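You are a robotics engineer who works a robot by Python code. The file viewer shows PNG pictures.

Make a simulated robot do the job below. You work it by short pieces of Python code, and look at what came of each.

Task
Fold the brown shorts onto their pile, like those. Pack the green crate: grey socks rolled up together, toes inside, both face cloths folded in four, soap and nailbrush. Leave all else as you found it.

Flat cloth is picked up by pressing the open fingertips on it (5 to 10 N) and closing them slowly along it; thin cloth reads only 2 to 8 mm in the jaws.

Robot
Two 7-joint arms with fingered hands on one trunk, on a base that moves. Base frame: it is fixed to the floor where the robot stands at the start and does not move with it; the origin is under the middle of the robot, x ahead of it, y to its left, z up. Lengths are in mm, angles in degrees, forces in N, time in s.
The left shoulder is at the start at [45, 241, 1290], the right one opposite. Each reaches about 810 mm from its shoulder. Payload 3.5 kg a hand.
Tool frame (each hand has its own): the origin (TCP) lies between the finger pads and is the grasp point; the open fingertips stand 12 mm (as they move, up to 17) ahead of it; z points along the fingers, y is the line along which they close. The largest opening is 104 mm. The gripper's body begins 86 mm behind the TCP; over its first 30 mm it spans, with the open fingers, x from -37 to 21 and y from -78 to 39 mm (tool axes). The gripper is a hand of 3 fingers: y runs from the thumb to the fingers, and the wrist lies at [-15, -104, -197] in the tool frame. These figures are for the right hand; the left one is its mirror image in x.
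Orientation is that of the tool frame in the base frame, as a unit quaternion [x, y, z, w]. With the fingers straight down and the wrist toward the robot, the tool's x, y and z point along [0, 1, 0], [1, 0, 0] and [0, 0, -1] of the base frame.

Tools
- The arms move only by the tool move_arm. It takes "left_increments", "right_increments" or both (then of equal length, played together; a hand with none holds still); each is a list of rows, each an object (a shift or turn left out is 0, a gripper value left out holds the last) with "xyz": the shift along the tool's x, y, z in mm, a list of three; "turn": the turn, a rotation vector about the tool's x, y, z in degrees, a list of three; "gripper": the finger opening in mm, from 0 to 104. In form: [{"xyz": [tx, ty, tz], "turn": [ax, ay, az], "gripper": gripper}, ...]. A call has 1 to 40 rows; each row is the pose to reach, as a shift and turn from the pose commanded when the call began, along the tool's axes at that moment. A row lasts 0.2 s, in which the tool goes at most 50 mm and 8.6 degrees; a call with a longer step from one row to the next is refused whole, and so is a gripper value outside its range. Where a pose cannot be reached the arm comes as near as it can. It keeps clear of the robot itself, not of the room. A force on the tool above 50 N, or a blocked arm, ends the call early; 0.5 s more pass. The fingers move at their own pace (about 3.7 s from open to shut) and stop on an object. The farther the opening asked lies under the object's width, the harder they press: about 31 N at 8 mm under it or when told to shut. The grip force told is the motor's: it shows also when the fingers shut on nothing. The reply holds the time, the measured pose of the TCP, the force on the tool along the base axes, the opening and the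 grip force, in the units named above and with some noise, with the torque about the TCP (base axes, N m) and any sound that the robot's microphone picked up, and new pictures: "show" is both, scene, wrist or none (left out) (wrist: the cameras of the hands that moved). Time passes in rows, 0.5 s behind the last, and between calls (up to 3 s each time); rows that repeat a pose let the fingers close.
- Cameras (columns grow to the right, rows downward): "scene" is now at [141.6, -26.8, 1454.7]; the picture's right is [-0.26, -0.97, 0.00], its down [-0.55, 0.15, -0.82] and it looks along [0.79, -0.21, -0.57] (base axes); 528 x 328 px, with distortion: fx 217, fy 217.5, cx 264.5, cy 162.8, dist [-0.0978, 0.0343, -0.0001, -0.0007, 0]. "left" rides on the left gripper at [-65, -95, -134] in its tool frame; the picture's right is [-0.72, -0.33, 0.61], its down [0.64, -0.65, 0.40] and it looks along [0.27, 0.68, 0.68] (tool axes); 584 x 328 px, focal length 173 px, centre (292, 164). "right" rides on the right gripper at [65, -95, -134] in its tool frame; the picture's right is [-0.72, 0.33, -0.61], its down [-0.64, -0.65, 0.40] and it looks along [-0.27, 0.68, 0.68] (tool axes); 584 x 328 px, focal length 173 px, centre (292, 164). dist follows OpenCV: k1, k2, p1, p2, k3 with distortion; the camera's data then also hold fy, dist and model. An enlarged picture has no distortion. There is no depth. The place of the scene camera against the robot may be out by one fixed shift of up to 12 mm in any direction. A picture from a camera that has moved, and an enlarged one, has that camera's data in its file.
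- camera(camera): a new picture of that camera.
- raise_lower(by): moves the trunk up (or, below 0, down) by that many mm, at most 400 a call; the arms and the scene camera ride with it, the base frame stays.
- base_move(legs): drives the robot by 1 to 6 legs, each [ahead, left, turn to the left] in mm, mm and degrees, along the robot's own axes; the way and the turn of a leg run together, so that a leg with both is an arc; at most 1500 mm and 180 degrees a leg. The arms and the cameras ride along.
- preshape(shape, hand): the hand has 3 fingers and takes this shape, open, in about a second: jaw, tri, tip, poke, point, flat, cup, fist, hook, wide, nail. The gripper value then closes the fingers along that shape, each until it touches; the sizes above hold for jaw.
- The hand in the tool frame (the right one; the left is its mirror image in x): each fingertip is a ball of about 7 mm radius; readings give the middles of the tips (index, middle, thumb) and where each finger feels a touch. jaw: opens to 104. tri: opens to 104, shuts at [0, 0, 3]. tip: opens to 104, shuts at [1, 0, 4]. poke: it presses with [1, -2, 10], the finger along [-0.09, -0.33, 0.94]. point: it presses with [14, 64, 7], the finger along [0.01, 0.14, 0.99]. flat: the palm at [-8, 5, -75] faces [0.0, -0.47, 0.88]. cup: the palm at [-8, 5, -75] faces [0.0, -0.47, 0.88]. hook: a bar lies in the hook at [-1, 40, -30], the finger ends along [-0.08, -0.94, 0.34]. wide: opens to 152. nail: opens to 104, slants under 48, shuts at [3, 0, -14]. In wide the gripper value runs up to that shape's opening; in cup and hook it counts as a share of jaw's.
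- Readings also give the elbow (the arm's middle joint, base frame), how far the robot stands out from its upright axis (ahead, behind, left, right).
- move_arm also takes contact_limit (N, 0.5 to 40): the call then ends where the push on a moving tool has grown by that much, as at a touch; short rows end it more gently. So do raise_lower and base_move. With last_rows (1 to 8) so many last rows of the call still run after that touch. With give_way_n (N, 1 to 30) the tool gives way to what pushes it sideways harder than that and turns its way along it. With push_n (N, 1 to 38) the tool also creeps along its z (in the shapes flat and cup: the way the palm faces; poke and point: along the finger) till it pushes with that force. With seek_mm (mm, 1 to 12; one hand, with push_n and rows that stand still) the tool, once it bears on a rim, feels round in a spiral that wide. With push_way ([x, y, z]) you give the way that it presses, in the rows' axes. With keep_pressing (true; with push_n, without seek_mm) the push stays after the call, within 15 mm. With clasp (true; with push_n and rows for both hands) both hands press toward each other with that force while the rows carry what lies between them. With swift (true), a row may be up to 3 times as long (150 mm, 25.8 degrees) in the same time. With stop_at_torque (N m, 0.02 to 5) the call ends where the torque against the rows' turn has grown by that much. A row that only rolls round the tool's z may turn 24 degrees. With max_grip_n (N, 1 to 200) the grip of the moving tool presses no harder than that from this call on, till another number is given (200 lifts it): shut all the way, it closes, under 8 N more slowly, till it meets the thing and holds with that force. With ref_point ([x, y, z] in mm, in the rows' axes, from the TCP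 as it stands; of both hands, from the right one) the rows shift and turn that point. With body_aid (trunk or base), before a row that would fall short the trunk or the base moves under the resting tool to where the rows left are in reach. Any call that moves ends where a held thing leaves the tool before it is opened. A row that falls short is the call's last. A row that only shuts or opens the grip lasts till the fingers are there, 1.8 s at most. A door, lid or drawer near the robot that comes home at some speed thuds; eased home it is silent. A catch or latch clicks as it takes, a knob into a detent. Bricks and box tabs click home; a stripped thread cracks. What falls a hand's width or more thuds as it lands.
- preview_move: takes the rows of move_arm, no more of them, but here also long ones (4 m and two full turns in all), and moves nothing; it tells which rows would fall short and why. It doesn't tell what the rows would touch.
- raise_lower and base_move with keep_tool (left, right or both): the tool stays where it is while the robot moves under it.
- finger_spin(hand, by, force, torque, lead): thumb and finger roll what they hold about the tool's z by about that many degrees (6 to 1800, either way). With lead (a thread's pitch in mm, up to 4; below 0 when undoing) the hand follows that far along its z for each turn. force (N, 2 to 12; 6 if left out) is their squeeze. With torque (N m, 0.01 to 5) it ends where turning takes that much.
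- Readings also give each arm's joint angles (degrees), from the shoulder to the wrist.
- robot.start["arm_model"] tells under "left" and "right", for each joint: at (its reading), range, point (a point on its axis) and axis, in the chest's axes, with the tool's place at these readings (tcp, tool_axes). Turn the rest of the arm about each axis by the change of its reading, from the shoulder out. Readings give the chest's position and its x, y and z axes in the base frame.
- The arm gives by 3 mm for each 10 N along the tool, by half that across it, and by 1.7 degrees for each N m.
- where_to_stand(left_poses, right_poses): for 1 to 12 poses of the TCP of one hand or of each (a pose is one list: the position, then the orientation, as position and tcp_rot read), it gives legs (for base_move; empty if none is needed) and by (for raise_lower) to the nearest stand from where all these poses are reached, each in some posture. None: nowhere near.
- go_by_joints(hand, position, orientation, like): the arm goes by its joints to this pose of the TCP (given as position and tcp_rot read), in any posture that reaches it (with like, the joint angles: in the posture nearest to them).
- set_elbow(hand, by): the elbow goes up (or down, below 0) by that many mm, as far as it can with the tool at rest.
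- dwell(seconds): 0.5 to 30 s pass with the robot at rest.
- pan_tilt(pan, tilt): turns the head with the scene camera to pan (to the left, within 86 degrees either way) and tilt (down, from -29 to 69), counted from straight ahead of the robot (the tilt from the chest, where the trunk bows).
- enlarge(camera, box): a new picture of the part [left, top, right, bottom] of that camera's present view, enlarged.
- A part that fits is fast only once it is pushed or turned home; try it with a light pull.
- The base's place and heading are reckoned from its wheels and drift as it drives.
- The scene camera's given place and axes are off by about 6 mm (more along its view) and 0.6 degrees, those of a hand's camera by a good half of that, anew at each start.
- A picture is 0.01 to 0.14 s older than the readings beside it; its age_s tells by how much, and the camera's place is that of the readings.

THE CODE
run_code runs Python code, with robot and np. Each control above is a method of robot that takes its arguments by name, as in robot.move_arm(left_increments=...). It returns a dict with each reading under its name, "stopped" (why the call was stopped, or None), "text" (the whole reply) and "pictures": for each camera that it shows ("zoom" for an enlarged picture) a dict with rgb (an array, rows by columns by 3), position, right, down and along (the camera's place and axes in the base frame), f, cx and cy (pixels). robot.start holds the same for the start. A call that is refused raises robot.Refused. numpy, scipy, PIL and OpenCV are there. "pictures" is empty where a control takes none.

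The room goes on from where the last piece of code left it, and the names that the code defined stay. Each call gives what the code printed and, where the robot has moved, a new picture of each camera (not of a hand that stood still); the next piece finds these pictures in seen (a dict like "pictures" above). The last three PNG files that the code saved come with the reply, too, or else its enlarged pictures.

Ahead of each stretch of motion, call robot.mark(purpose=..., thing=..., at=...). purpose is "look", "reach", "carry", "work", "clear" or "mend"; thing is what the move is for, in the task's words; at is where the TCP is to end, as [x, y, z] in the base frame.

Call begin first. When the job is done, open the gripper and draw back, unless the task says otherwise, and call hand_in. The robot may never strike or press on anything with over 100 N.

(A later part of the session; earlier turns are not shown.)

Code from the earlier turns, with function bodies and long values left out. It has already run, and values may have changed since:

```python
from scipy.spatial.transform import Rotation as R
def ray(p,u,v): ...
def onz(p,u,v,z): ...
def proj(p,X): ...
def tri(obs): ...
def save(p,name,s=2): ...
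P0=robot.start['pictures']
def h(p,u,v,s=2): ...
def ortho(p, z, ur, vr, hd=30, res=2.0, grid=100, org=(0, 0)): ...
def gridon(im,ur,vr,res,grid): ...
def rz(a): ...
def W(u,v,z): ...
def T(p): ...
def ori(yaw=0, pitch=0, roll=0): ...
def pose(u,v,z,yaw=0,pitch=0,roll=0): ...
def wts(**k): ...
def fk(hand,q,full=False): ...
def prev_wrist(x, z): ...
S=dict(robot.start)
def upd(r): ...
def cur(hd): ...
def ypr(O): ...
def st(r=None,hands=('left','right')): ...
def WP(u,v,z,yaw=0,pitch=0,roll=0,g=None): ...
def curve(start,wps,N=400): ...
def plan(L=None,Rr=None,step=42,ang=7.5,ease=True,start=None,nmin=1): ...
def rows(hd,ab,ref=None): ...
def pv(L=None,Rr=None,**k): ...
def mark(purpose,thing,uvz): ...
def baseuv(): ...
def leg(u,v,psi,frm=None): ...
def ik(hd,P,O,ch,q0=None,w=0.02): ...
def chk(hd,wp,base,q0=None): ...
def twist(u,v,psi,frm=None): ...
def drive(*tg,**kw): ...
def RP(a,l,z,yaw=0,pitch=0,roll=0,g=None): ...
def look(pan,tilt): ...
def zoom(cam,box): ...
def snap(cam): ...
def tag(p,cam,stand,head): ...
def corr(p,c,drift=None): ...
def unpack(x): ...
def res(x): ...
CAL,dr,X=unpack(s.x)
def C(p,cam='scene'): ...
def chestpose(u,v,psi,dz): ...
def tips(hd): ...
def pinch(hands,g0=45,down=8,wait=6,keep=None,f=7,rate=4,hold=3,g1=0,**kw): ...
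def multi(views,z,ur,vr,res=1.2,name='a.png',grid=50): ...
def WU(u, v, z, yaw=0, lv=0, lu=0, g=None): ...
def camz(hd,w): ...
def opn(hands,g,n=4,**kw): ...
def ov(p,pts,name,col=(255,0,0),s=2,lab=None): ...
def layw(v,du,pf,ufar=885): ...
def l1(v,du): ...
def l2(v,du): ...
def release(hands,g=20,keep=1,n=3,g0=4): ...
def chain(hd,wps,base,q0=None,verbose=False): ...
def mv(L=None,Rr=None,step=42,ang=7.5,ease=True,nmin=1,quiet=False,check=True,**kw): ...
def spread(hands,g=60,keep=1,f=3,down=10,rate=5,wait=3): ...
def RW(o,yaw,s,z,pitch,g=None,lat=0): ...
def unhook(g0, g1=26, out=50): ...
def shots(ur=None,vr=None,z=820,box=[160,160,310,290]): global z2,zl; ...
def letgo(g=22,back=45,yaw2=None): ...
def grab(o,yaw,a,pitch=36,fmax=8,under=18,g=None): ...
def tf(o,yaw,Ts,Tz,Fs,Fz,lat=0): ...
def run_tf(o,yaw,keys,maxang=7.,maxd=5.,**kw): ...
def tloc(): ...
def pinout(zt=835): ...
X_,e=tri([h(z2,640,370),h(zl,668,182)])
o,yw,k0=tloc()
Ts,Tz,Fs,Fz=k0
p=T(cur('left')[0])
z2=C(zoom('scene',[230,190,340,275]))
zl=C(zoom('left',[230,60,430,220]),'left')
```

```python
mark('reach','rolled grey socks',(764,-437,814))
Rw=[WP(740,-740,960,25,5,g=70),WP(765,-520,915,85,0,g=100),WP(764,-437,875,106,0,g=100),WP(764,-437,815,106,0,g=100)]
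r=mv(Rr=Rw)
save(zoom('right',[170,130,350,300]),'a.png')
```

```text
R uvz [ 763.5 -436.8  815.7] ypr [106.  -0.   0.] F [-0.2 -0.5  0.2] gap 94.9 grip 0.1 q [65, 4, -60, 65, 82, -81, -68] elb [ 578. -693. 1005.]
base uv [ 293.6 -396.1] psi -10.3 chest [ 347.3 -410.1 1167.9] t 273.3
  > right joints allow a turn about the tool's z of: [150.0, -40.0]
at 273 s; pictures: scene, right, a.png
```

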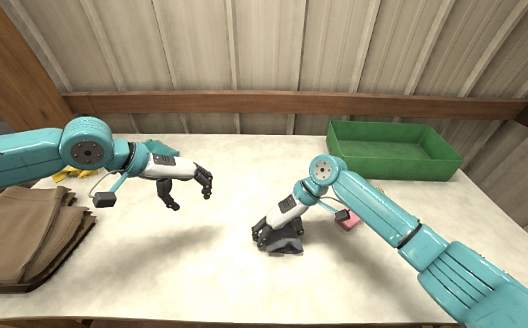

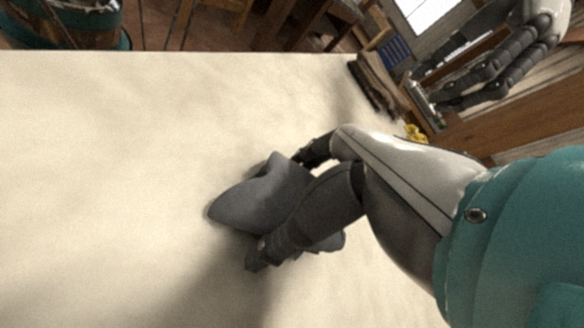

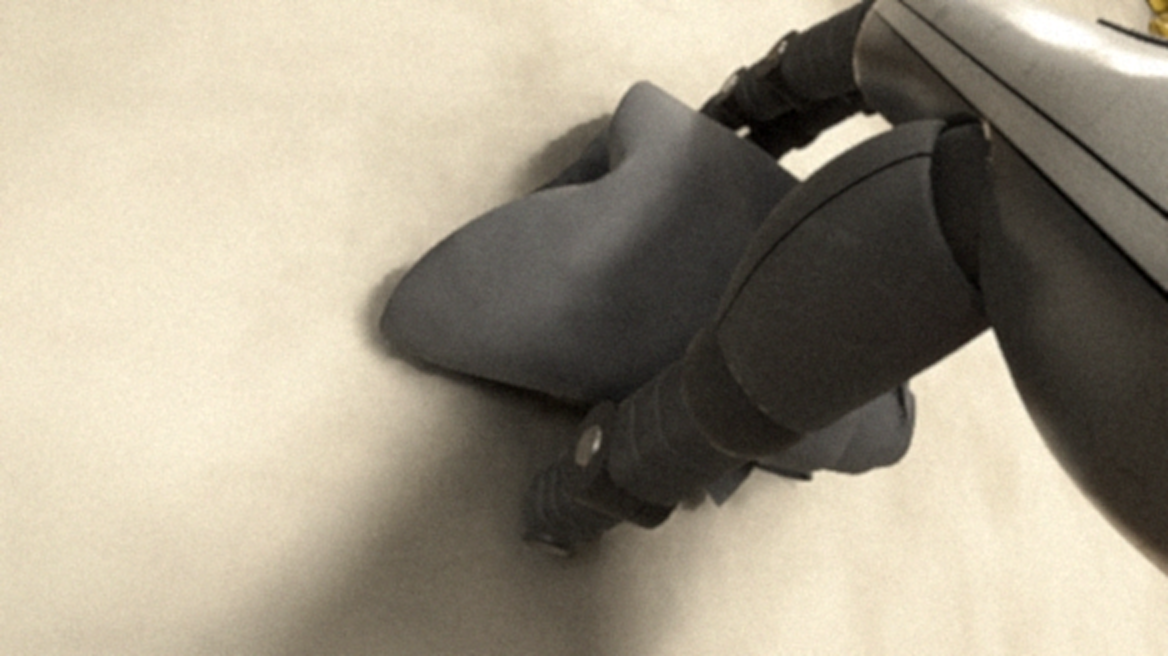

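```python
r=upd(robot.move_arm(right_increments=[{'gripper':60},{'gripper':30},{'gripper':22}],max_grip_n=5));st(r,('right',))
save(zoom('right',[170,130,350,300]),'a.png')
mark('carry','rolled grey socks',(1125,-960,835))
r=mv(Rr=[WP(768,-445,880,102,0)],step=25)
save(zoom('right',[170,130,350,300]),'c.png');save(zoom('scene',[220,150,350,270]),'b.png')
```

```text
R uvz [ 763.6 -436.7  816. ] ypr [106.  -0.   0.] F [-0.5 -0.3  0.5] gap 41.6 grip 4.9 q [65, 4, -60, 65, 82, -81, -68] elb [ 578. -693. 1005.]
base uv [ 293.6 -396.1] psi -10.3 chest [ 347.2 -410.  1167.9] t 275.3
  > right joints allow a turn about the tool's z of: [150.0, -40.0]
R uvz [ 768.5 -444.6  880.1] ypr [102.   0.  -0.] F [-0.5 -0.4 -0.2] gap 23.9 grip 5.0 q [69, 7, -58, 73, 84, -84, -58] elb [ 587. -712. 1027.]
base uv [ 293.6 -396.1] psi -10.3 chest [ 347.3 -410.  1167.9] t 277.1
  > right joints allow a turn about the tool's z of: [130.0, -50.0]
at 278 s; pictures: scene, right, a.png, c.png, b.png
```

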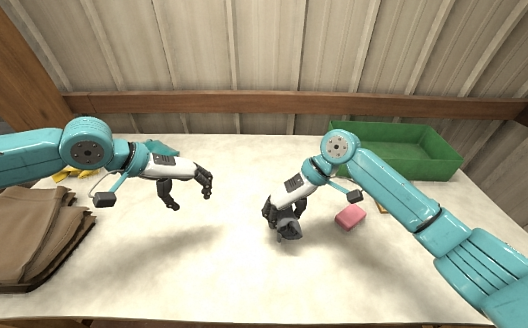

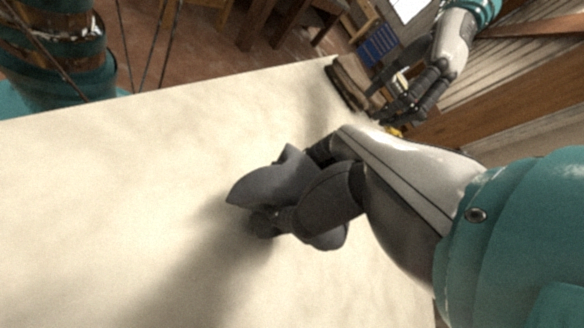

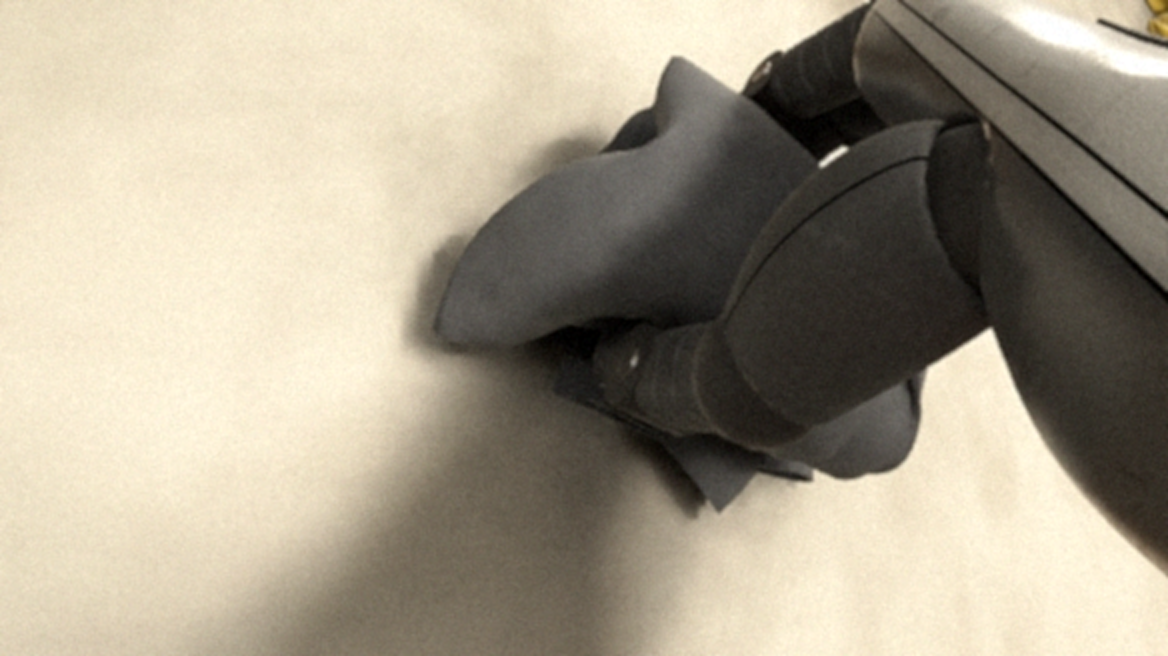

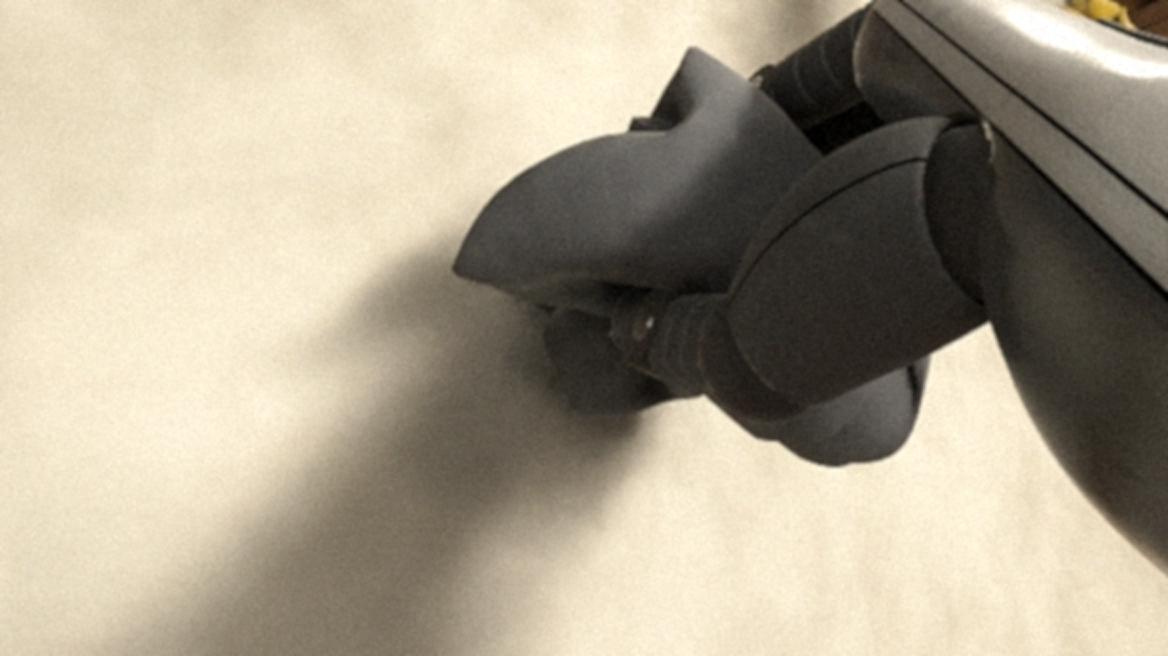

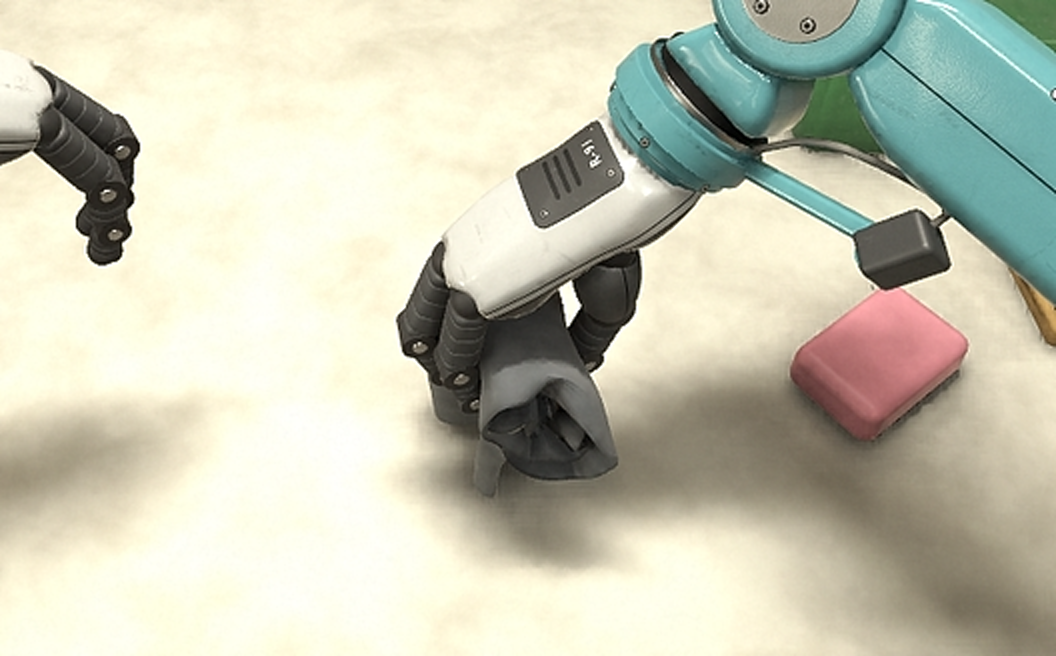

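```python
r=mv(L=[RP(440,330,1130,-20,0,g=55)],Rr=[WP(790,-520,1090,95,0)])
pr=C(snap('right'),'right');save(pr,'a.png')
print(S['chest position'],S['chest axes'])
```

```text
L uvz [ 786.1 -149.7 1130.2] ypr [-31.  -0.  -0.] F [-0.8  0.1  0.1] gap 52.5 grip 0.0 q [120, 80, -79, 118, 96, -81, 20] elb [ 533.   97. 1199.]
R uvz [ 789.5 -519.8 1090. ] ypr [95.  0. -0.] F [-0.1 -0.8 -1. ] gap 21.1 grip 0.3 q [92, 14, -51, 71, 99, -98, -45] elb [ 609. -752. 1147.]
base uv [ 293.6 -396.1] psi -10.3 chest [ 347.1 -410.1 1168.4] t 280.7
  > left joints allow a turn about the tool's z of: [140.0, -160.0]
  > right joints allow a turn about the tool's z of: [210.0, -40.0]
[505.7, -181.6, 1168.4] [[0.9293, 0.3332, -0.1595], [-0.3375, 0.9413, 0.0], [0.1501, 0.0538, 0.9872]]
at 281 s; pictures: scene, right, left, a.png
```

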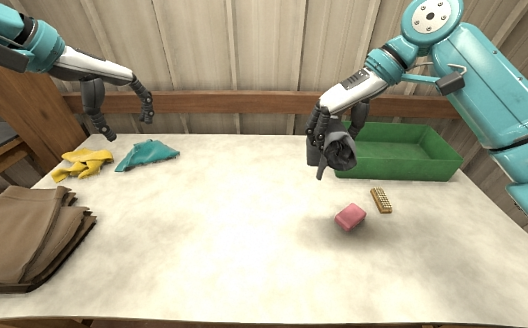

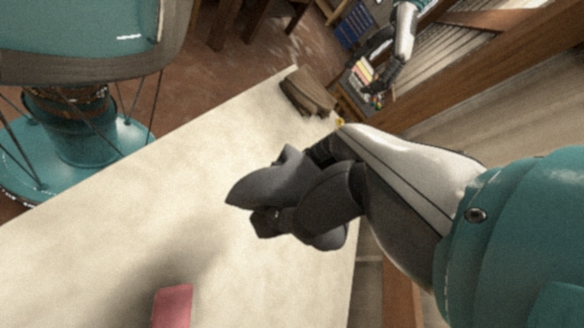

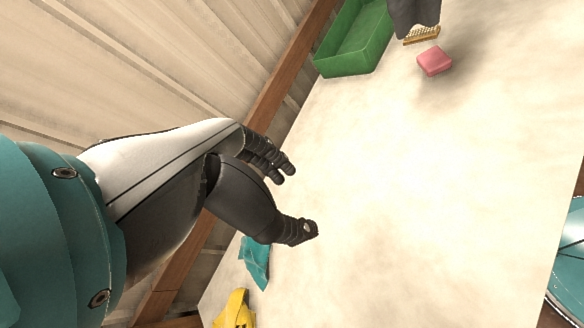

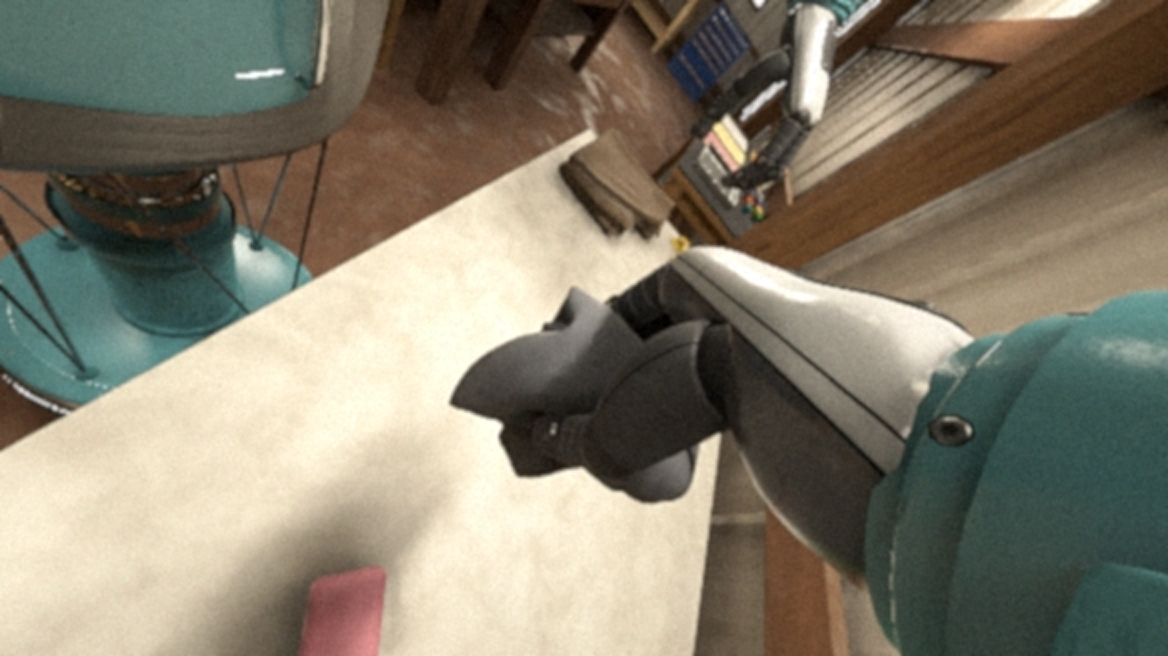

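```python
def handcam(hd,w):
    p,O=w[0],w[1];sx=1 if hd=='right' else -1
    P=P0[hd];O0=R.from_quat(robot.start[hd+'_tcp_rot']).as_matrix();p0=np.array(robot.start[hd+'_position']);M=O@O0.T
    return corr({'position':p+M@(P['position']-p0),'right':M@P['right'],'down':M@P['down'],'along':M@P['along'],'f':173.3,'cx':292.,'cy':164.},CAL[hd])
pl=handcam('left',WP(768.5,-334.3,1024.8,-127,15))
b,psi=baseuv()
def rob(X): t=T(X);return np.r_[rz(-psi)[:2,:2]@(t[:2]-b),t[2]]
for n,a,c in[('label',(783,142),(260,74)),('handle',(820,135),(318,85)),('column',(885,275),(140,215))]:
    X_,e=tri([h(pl,*a),h(pr,*c)]);print(n,rob(X_),e)
for z in(800,850,900):
    print(z,[rob(onz(*h(pl,u,v),z)).round() for u,v in[(690,210),(800,215),(950,183),(1010,125)]],[rob(onz(*h(pr,u,v),z)).round() for u,v in[(5,165),(160,170),(310,143),(370,75)]])
```

```text
label [146.4  46.  932.4] [0.4, 0.4]
handle [157.6  86.9 935.4] [0.2, 0.2]
column [-15.2 -13.3 531.2] [7.4, 7.4]
800 [array([  70., -232.,  800.]), array([111.,  -4., 800.]), array([ 86., 132., 800.]), array([ 16., 152., 800.])] [array([ 106., -107.,  800.]), array([123., -26., 800.]), array([104., 124., 800.]), array([-13., 287., 800.])]
850 [array([ 129., -153.,  850.]), array([164.,  41., 850.]), array([143., 155., 850.]), array([ 83., 172., 850.])] [array([ 149., -111.,  850.]), array([164., -39., 850.]), array([147.,  93., 850.]), array([ 44., 237., 850.])]
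900 [array([188., -73., 900.]), array([216.,  85., 900.]), array([199., 179., 900.]), array([151., 193., 900.])] [array([ 192., -114.,  900.]), array([205., -52., 900.]), array([191.,  62., 900.]), array([101., 187., 900.])]
at 281 s; pictures: none, as the robot has not moved
```

```python
r=mv(Rr=[WP(750,-800,1130,-10,10,g=14)],max_grip_n=3,quiet=True)
r=drive((316,-462,12))
r=upd(robot.raise_lower(by=-115));st(r)
p=C(look(-38,35));zc=C(zoom('scene',[170,70,400,230]));save(zc,'b.png')
multi([zc],898,(950,1300),(-1120,-580),res=.7)
```

```text
L uvz [ 676.2  -47.1 1130. ] ypr [-8. -0. -0.] F [-0.7  0.2 -0.1] gap 52.5 grip 0.0 q [120, 80, -79, 118, 96, -81, 20] elb [ 349.   86. 1198.]
R uvz [ 889.4 -662.3 1130.4] ypr [12. 10. -0.] F [-1.3  0.1  0.3] gap 17.2 grip 3.0 q [84, 62, -41, 118, 64, -93, 43] elb [ 648. -904. 1144.]
base uv [ 312.  -463.2] psi 12.1 chest [ 369.7 -454.5 1167. ] t 289.5
L uvz [ 675.2  -46.9 1016. ] ypr [-8. -0. -0.] F [-0.6  0.1  0.3] gap 52.5 grip 0.1 q [86, 82, -30, 125, 97, -90, 23] elb [ 377.   97. 1051.]
R uvz [ 888.8 -662.  1015.8] ypr [12. 10. -0.] F [-1.  -0.3 -1. ] gap 17.2 grip 3.7 q [80, 60, -23, 126, 64, -104, 43] elb [ 687. -894.  999.]
base uv [ 312.  -463.4] psi 12.1 chest [ 412.1 -445.4 1052.6] t 291.6
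at 293 s; pictures: scene, right, left, b.png, a.png
```

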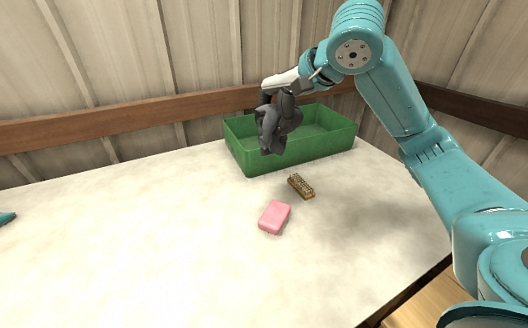

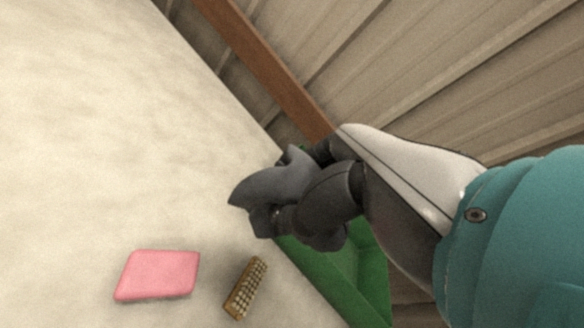

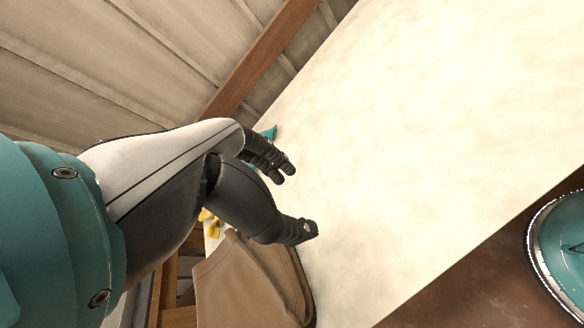

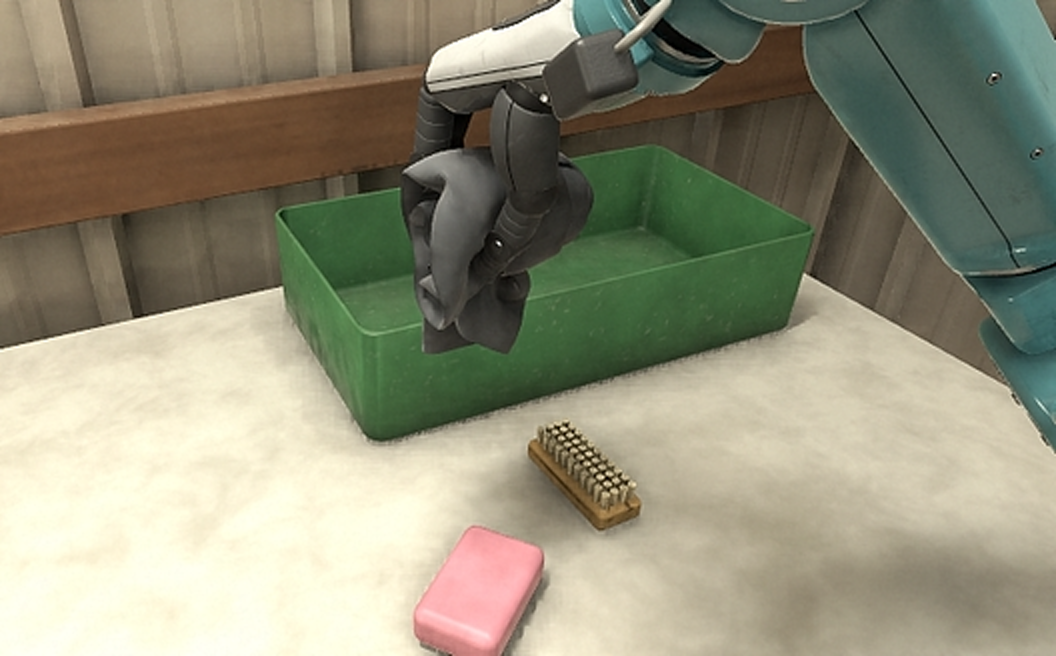

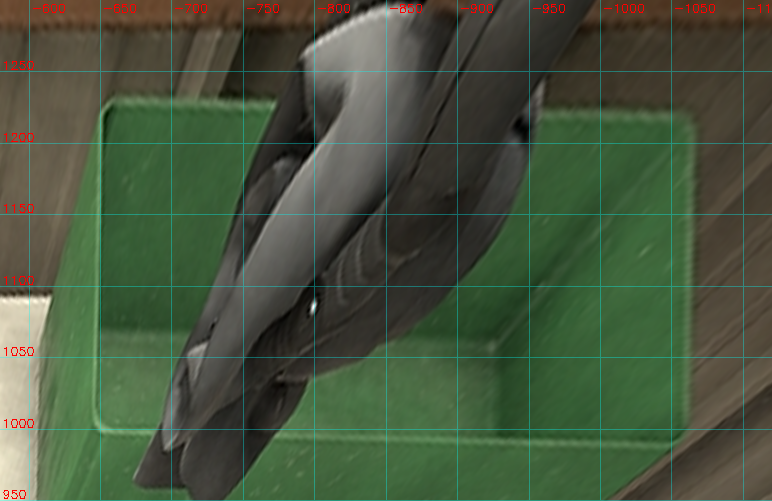

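```python
Rw=[WP(1010,-870,1005,-12,15),WP(1068,-942,965,-16,15),WP(1072,-948,885,-17,14),WP(1105,-960,846,-17,15),WP(1126,-967,826,-17,16)]
r=mv(Rr=Rw,step=32)
save(zoom('right',[130,100,380,320]),'a.png')
```

```text
R uvz [1126.4 -967.1  826.1] ypr [-17.  16.   0.] F [-1.8  0.6  0.7] gap 17.2 grip 2.7 q [74, 52, -26, 44, 42, -46, 9] elb [ 704. -864.  962.]
base uv [ 312.1 -463.3] psi 12.1 chest [ 412.3 -445.2 1052.1] t 297.8
  > right joints allow a turn about the tool's z of: [50.0, -10.0]
at 298 s; pictures: scene, right, a.png
```

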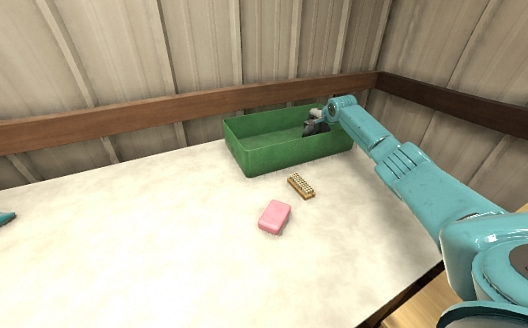

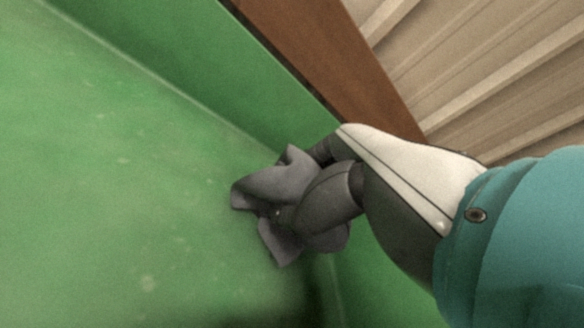

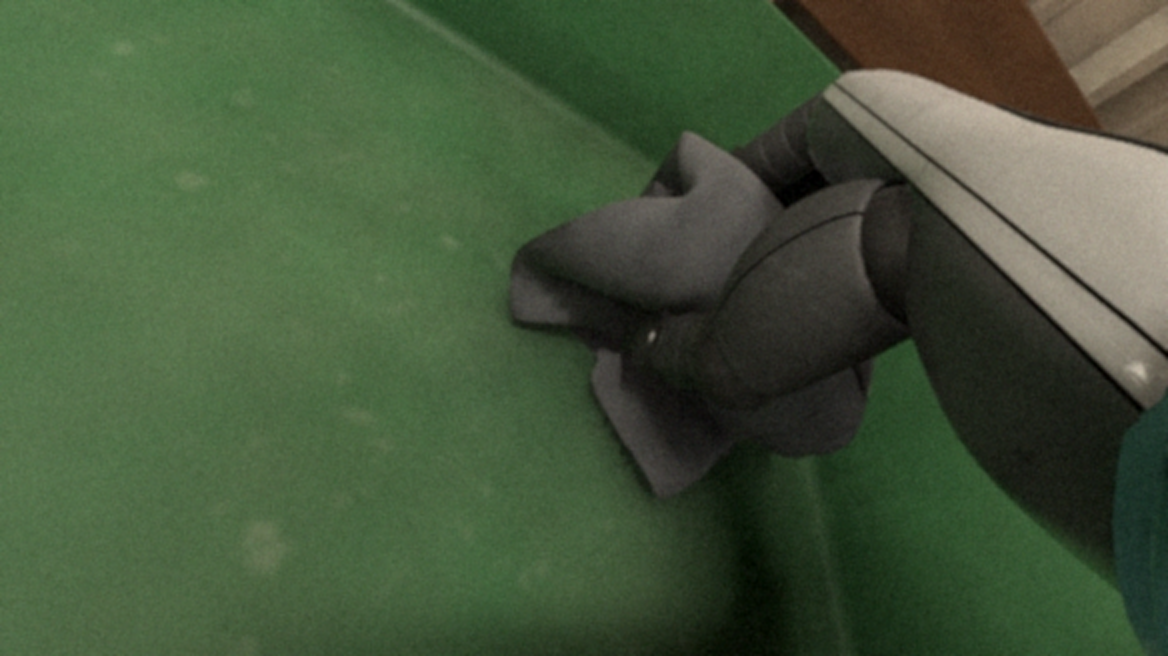

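```python
p=snap('scene');save(p,'a.png');
pr=snap('right');save(pr,'b.png')
z=zoom('scene',[200,90,340,190]);save(z,'c.png')
st();print(tips('right'))
```

```text
L uvz [ 675.8  -47.2 1014.8] ypr [-8. -0. -0.] F [-0.6 -0.4 -0.4] gap 52.5 grip 0.0 q [86, 82, -30, 125, 97, -89, 23] elb [ 377.   97. 1051.]
R uvz [1126.4 -967.1  826.1] ypr [-17.  16.   0.] F [-1.8  0.6  0.7] gap 17.2 grip 2.7 q [74, 52, -26, 44, 42, -46, 9] elb [ 704. -864.  962.]
base uv [ 312.1 -463.3] psi 12.1 chest [ 412.3 -445.2 1052.1] t 297.8
[[1141.2 -965.4  825.5]
 [1140.  -982.8  827.1]
 [1114.1 -963.6  820.2]]
at 298 s; pictures: a.png, b.png, c.png
```

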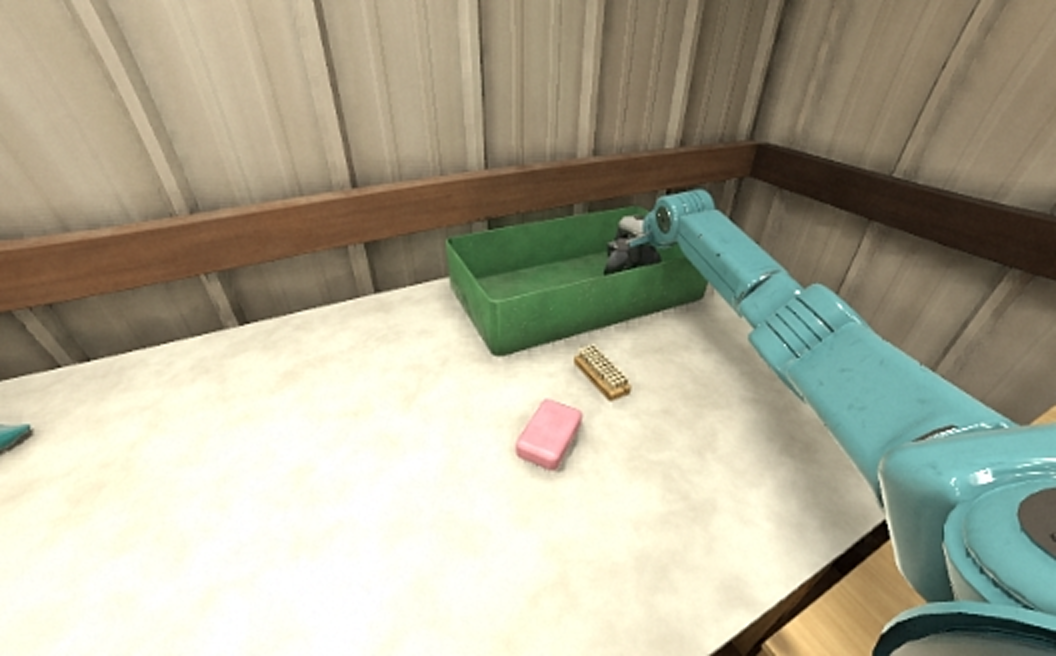

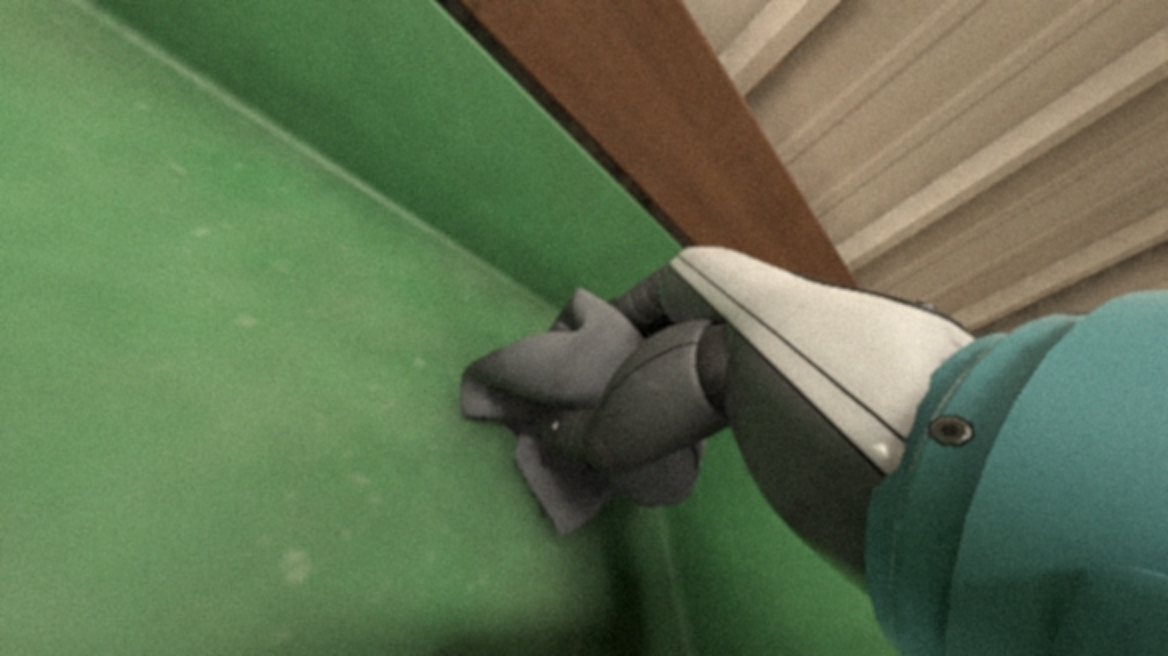

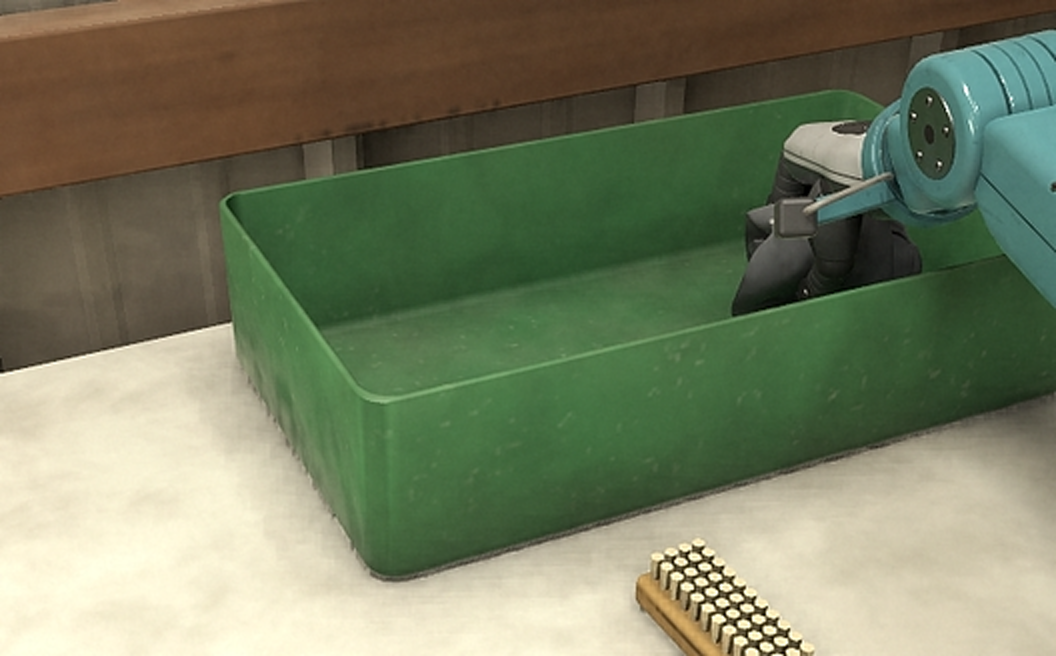

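```python
mark('clear','grey socks',(1110,-960,965))
ab=[WP(1126,-967,826+k*7,-17,16-k*4,0,17+k*50) for k in np.linspace(0,1,9)[1:]]
ab+= [ab[-1]]
r=upd(robot.move_arm(right_increments=rows('right',ab),max_grip_n=20));st(r,('right',));print(tips('right'))
mv(Rr=[WP(1122,-966,880,-17,12,0,67),WP(1100,-958,965,-15,12,0,67)],step=30)
zr=C(zoom('right',[170,110,400,328]),'right');save(zr,'b.png')
z=zoom('scene',[270,90,370,160]);save(z,'c.png')
```

```text
R uvz [1125.6 -966.7  832.8] ypr [-17.  12.   0.] F [-1.2  0.3 -0.2] gap 65.0 grip 0.0 q [81, 50, -27, 36, 43, -50, 3] elb [ 720. -851.  981.]
base uv [ 312.1 -463.3] psi 12.1 chest [ 412.4 -445.3 1052.1] t 300.4
  > right joints allow a turn about the tool's z of: [40.0, -10.0]
[[1164.9 -972.7  837.2]
 [1160.1 -988.9  837.9]
 [1087.1 -954.   821.3]]
R uvz [1099.6 -959.   964. ] ypr [-15.  12.  -0.] F [-1.3  0.7  0. ] gap 65.3 grip 0.0 q [90, 56, -29, 51, 43, -69, 6] elb [ 709. -875. 1022.]
base uv [ 312.1 -463.3] psi 12.1 chest [ 412.4 -445.4 1052.6] t 302.1
  > right joints allow a turn about the tool's z of: [60.0, -30.0]
at 303 s; pictures: scene, right, b.png, c.png
```

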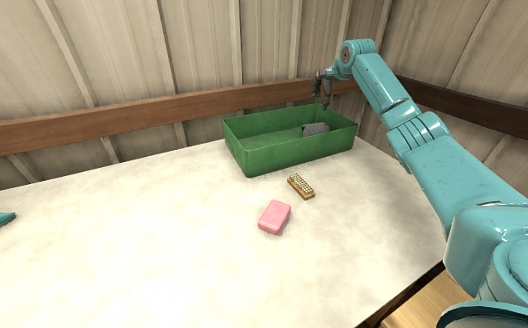

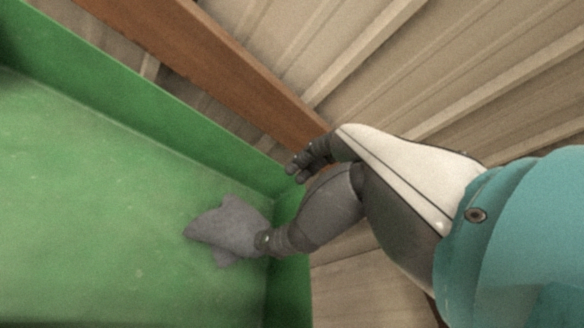

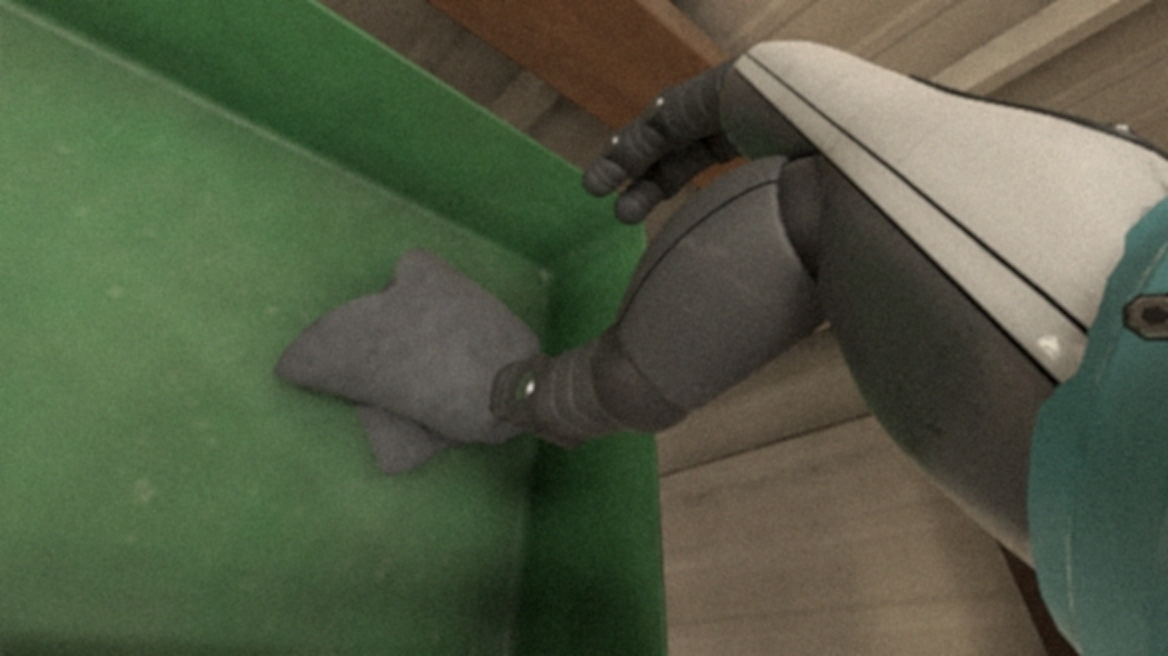

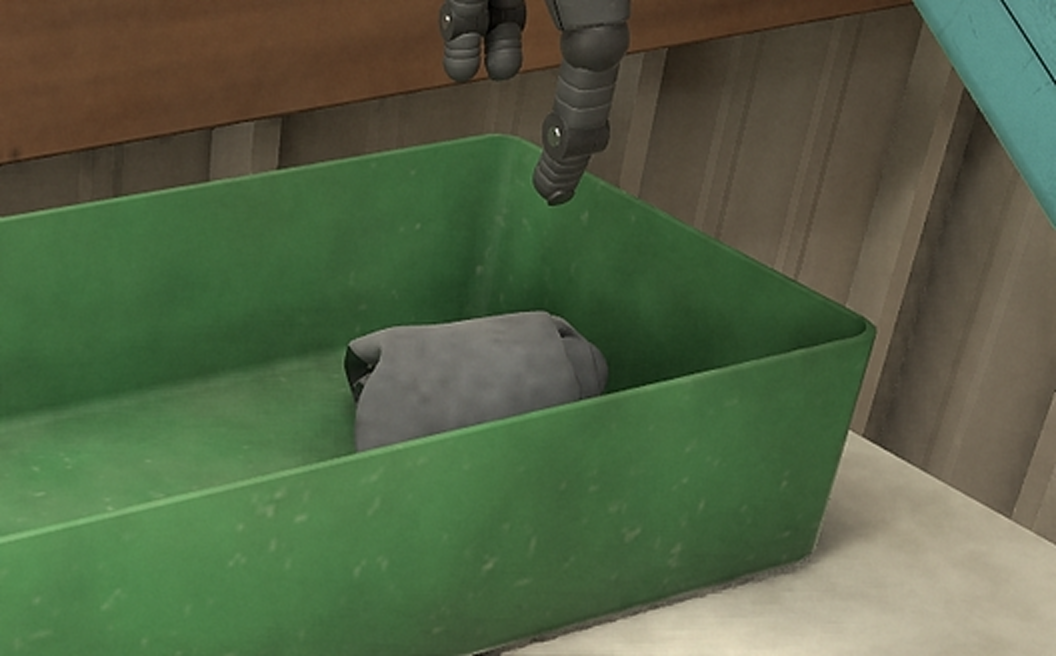

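```python
mark('look','face cloths',(1100,-959,964))
p=C(look(25,30));save(p,'a.png')
print(proj(p,np.array([W(1100,60,805),W(1030,320,805)])))
```

```text
[[264.  160.8]
 [205.4 148.9]]
at 304 s; pictures: scene, a.png
```

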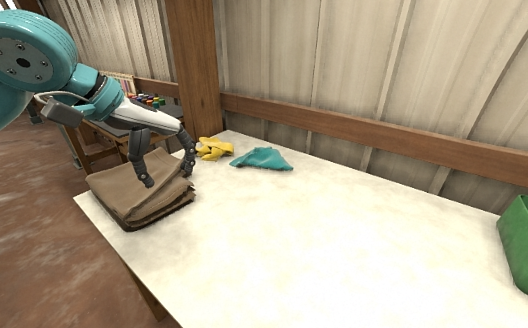

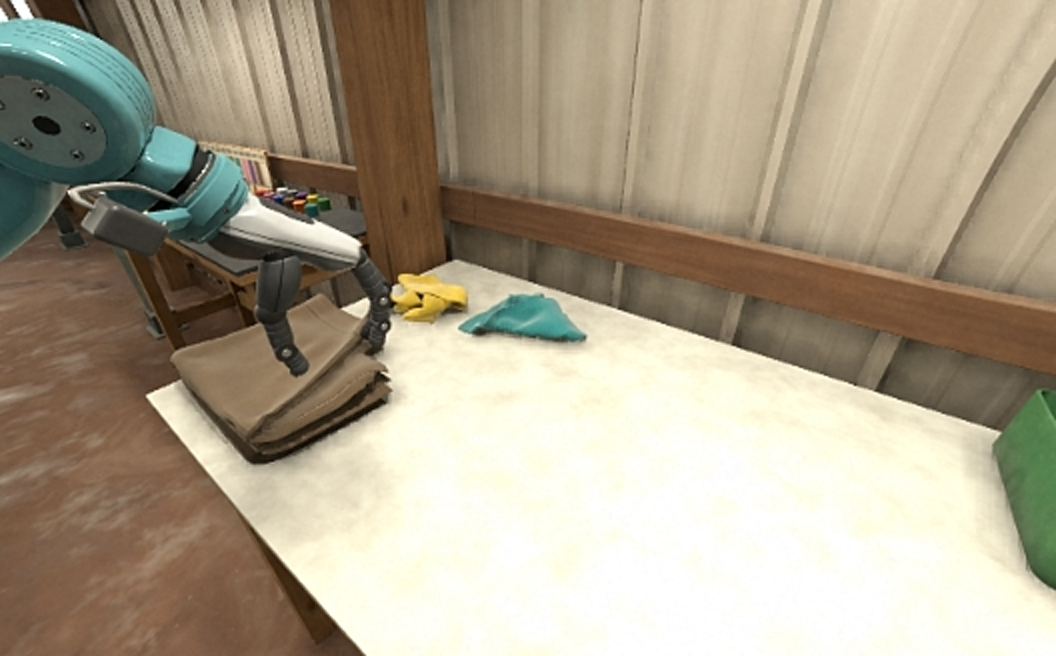

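```python
za=C(zoom('scene',[218,135,306,190]));save(za,'a.png')
zb=C(zoom('scene',[176,122,252,170]));save(zb,'b.png')
pl=C(snap('left'),'left');print(proj(pl,np.array([W(1100,60,805),W(1030,320,805)])))
save(pl,'c.png')
```

```text
[[258.  152. ]
 [217.4 214.5]]
at 304 s; pictures: a.png, b.png, c.png
```

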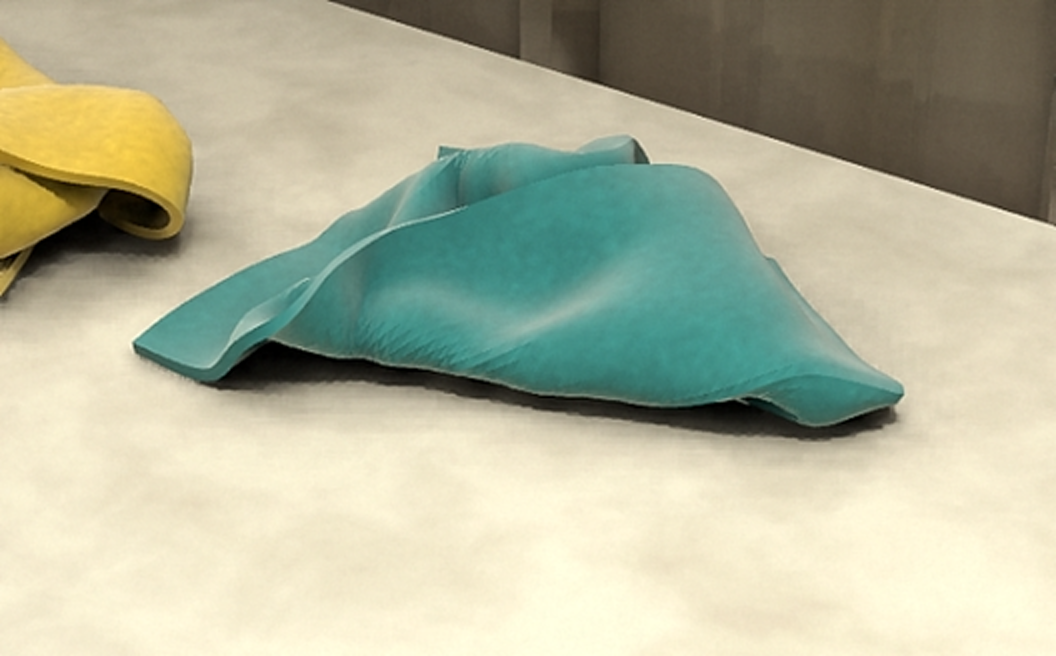

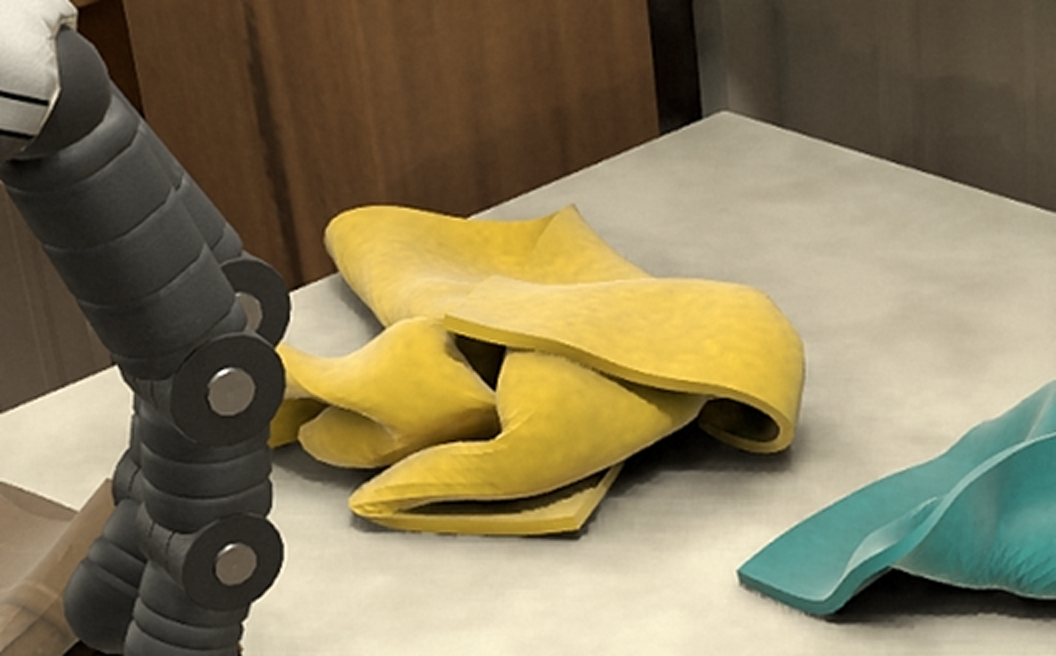

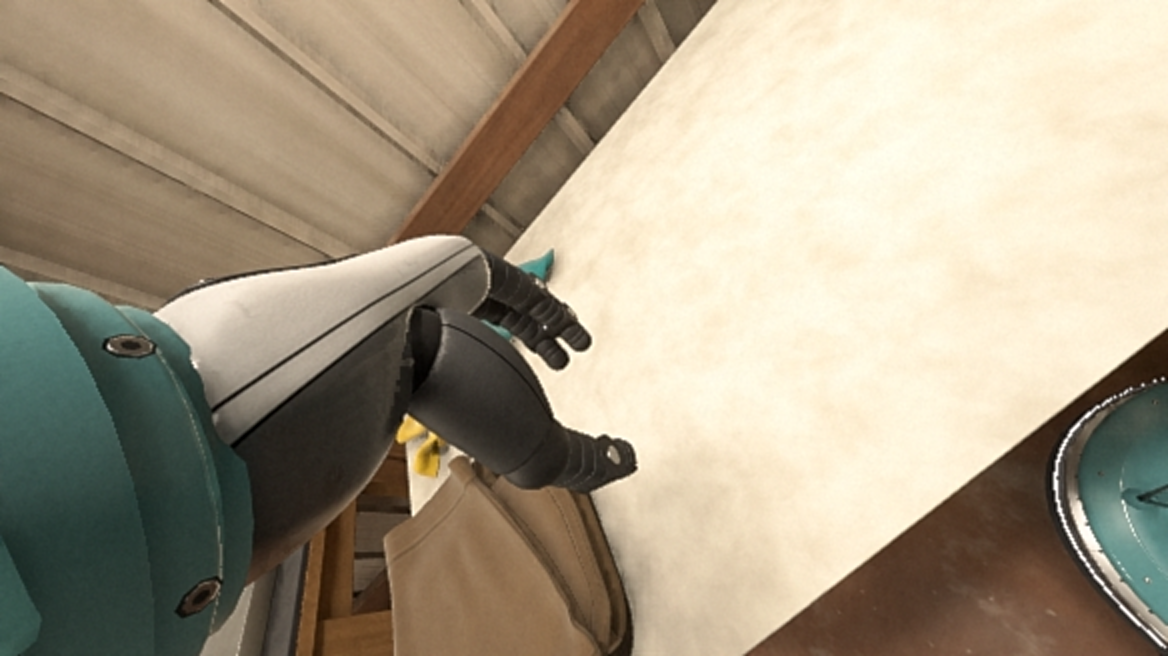

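```python
mark('reach','teal face cloth',(760,230,1015))
r=drive((315,-100,0))
p=C(r['pictures']['scene']);save(p,'a.png')
print(proj(p,np.array([W(1100,60,805),W(1030,320,805)])))
```

```text
L uvz [ 758.5  233.7 1014.7] ypr [-20.  -0.  -0.] F [0.2 0.6 0.2] gap 52.5 grip 0.1 q [86, 82, -30, 125, 97, -89, 23] elb [ 496.  437. 1051.]
R uvz [ 980.8 -746.3  964.5] ypr [-27.  12.  -0.] F [-1.1  0.5 -0.2] gap 65.3 grip 0.0 q [91, 56, -29, 50, 43, -69, 6] elb [ 616. -582. 1022.]
base uv [313.4 -96. ] psi -0.5 chest [ 416.8  -99.9 1052.5] t 306.8
[[305.1 186.7]
 [224.4 178.5]]
at 307 s; pictures: scene, right, left, a.png
```

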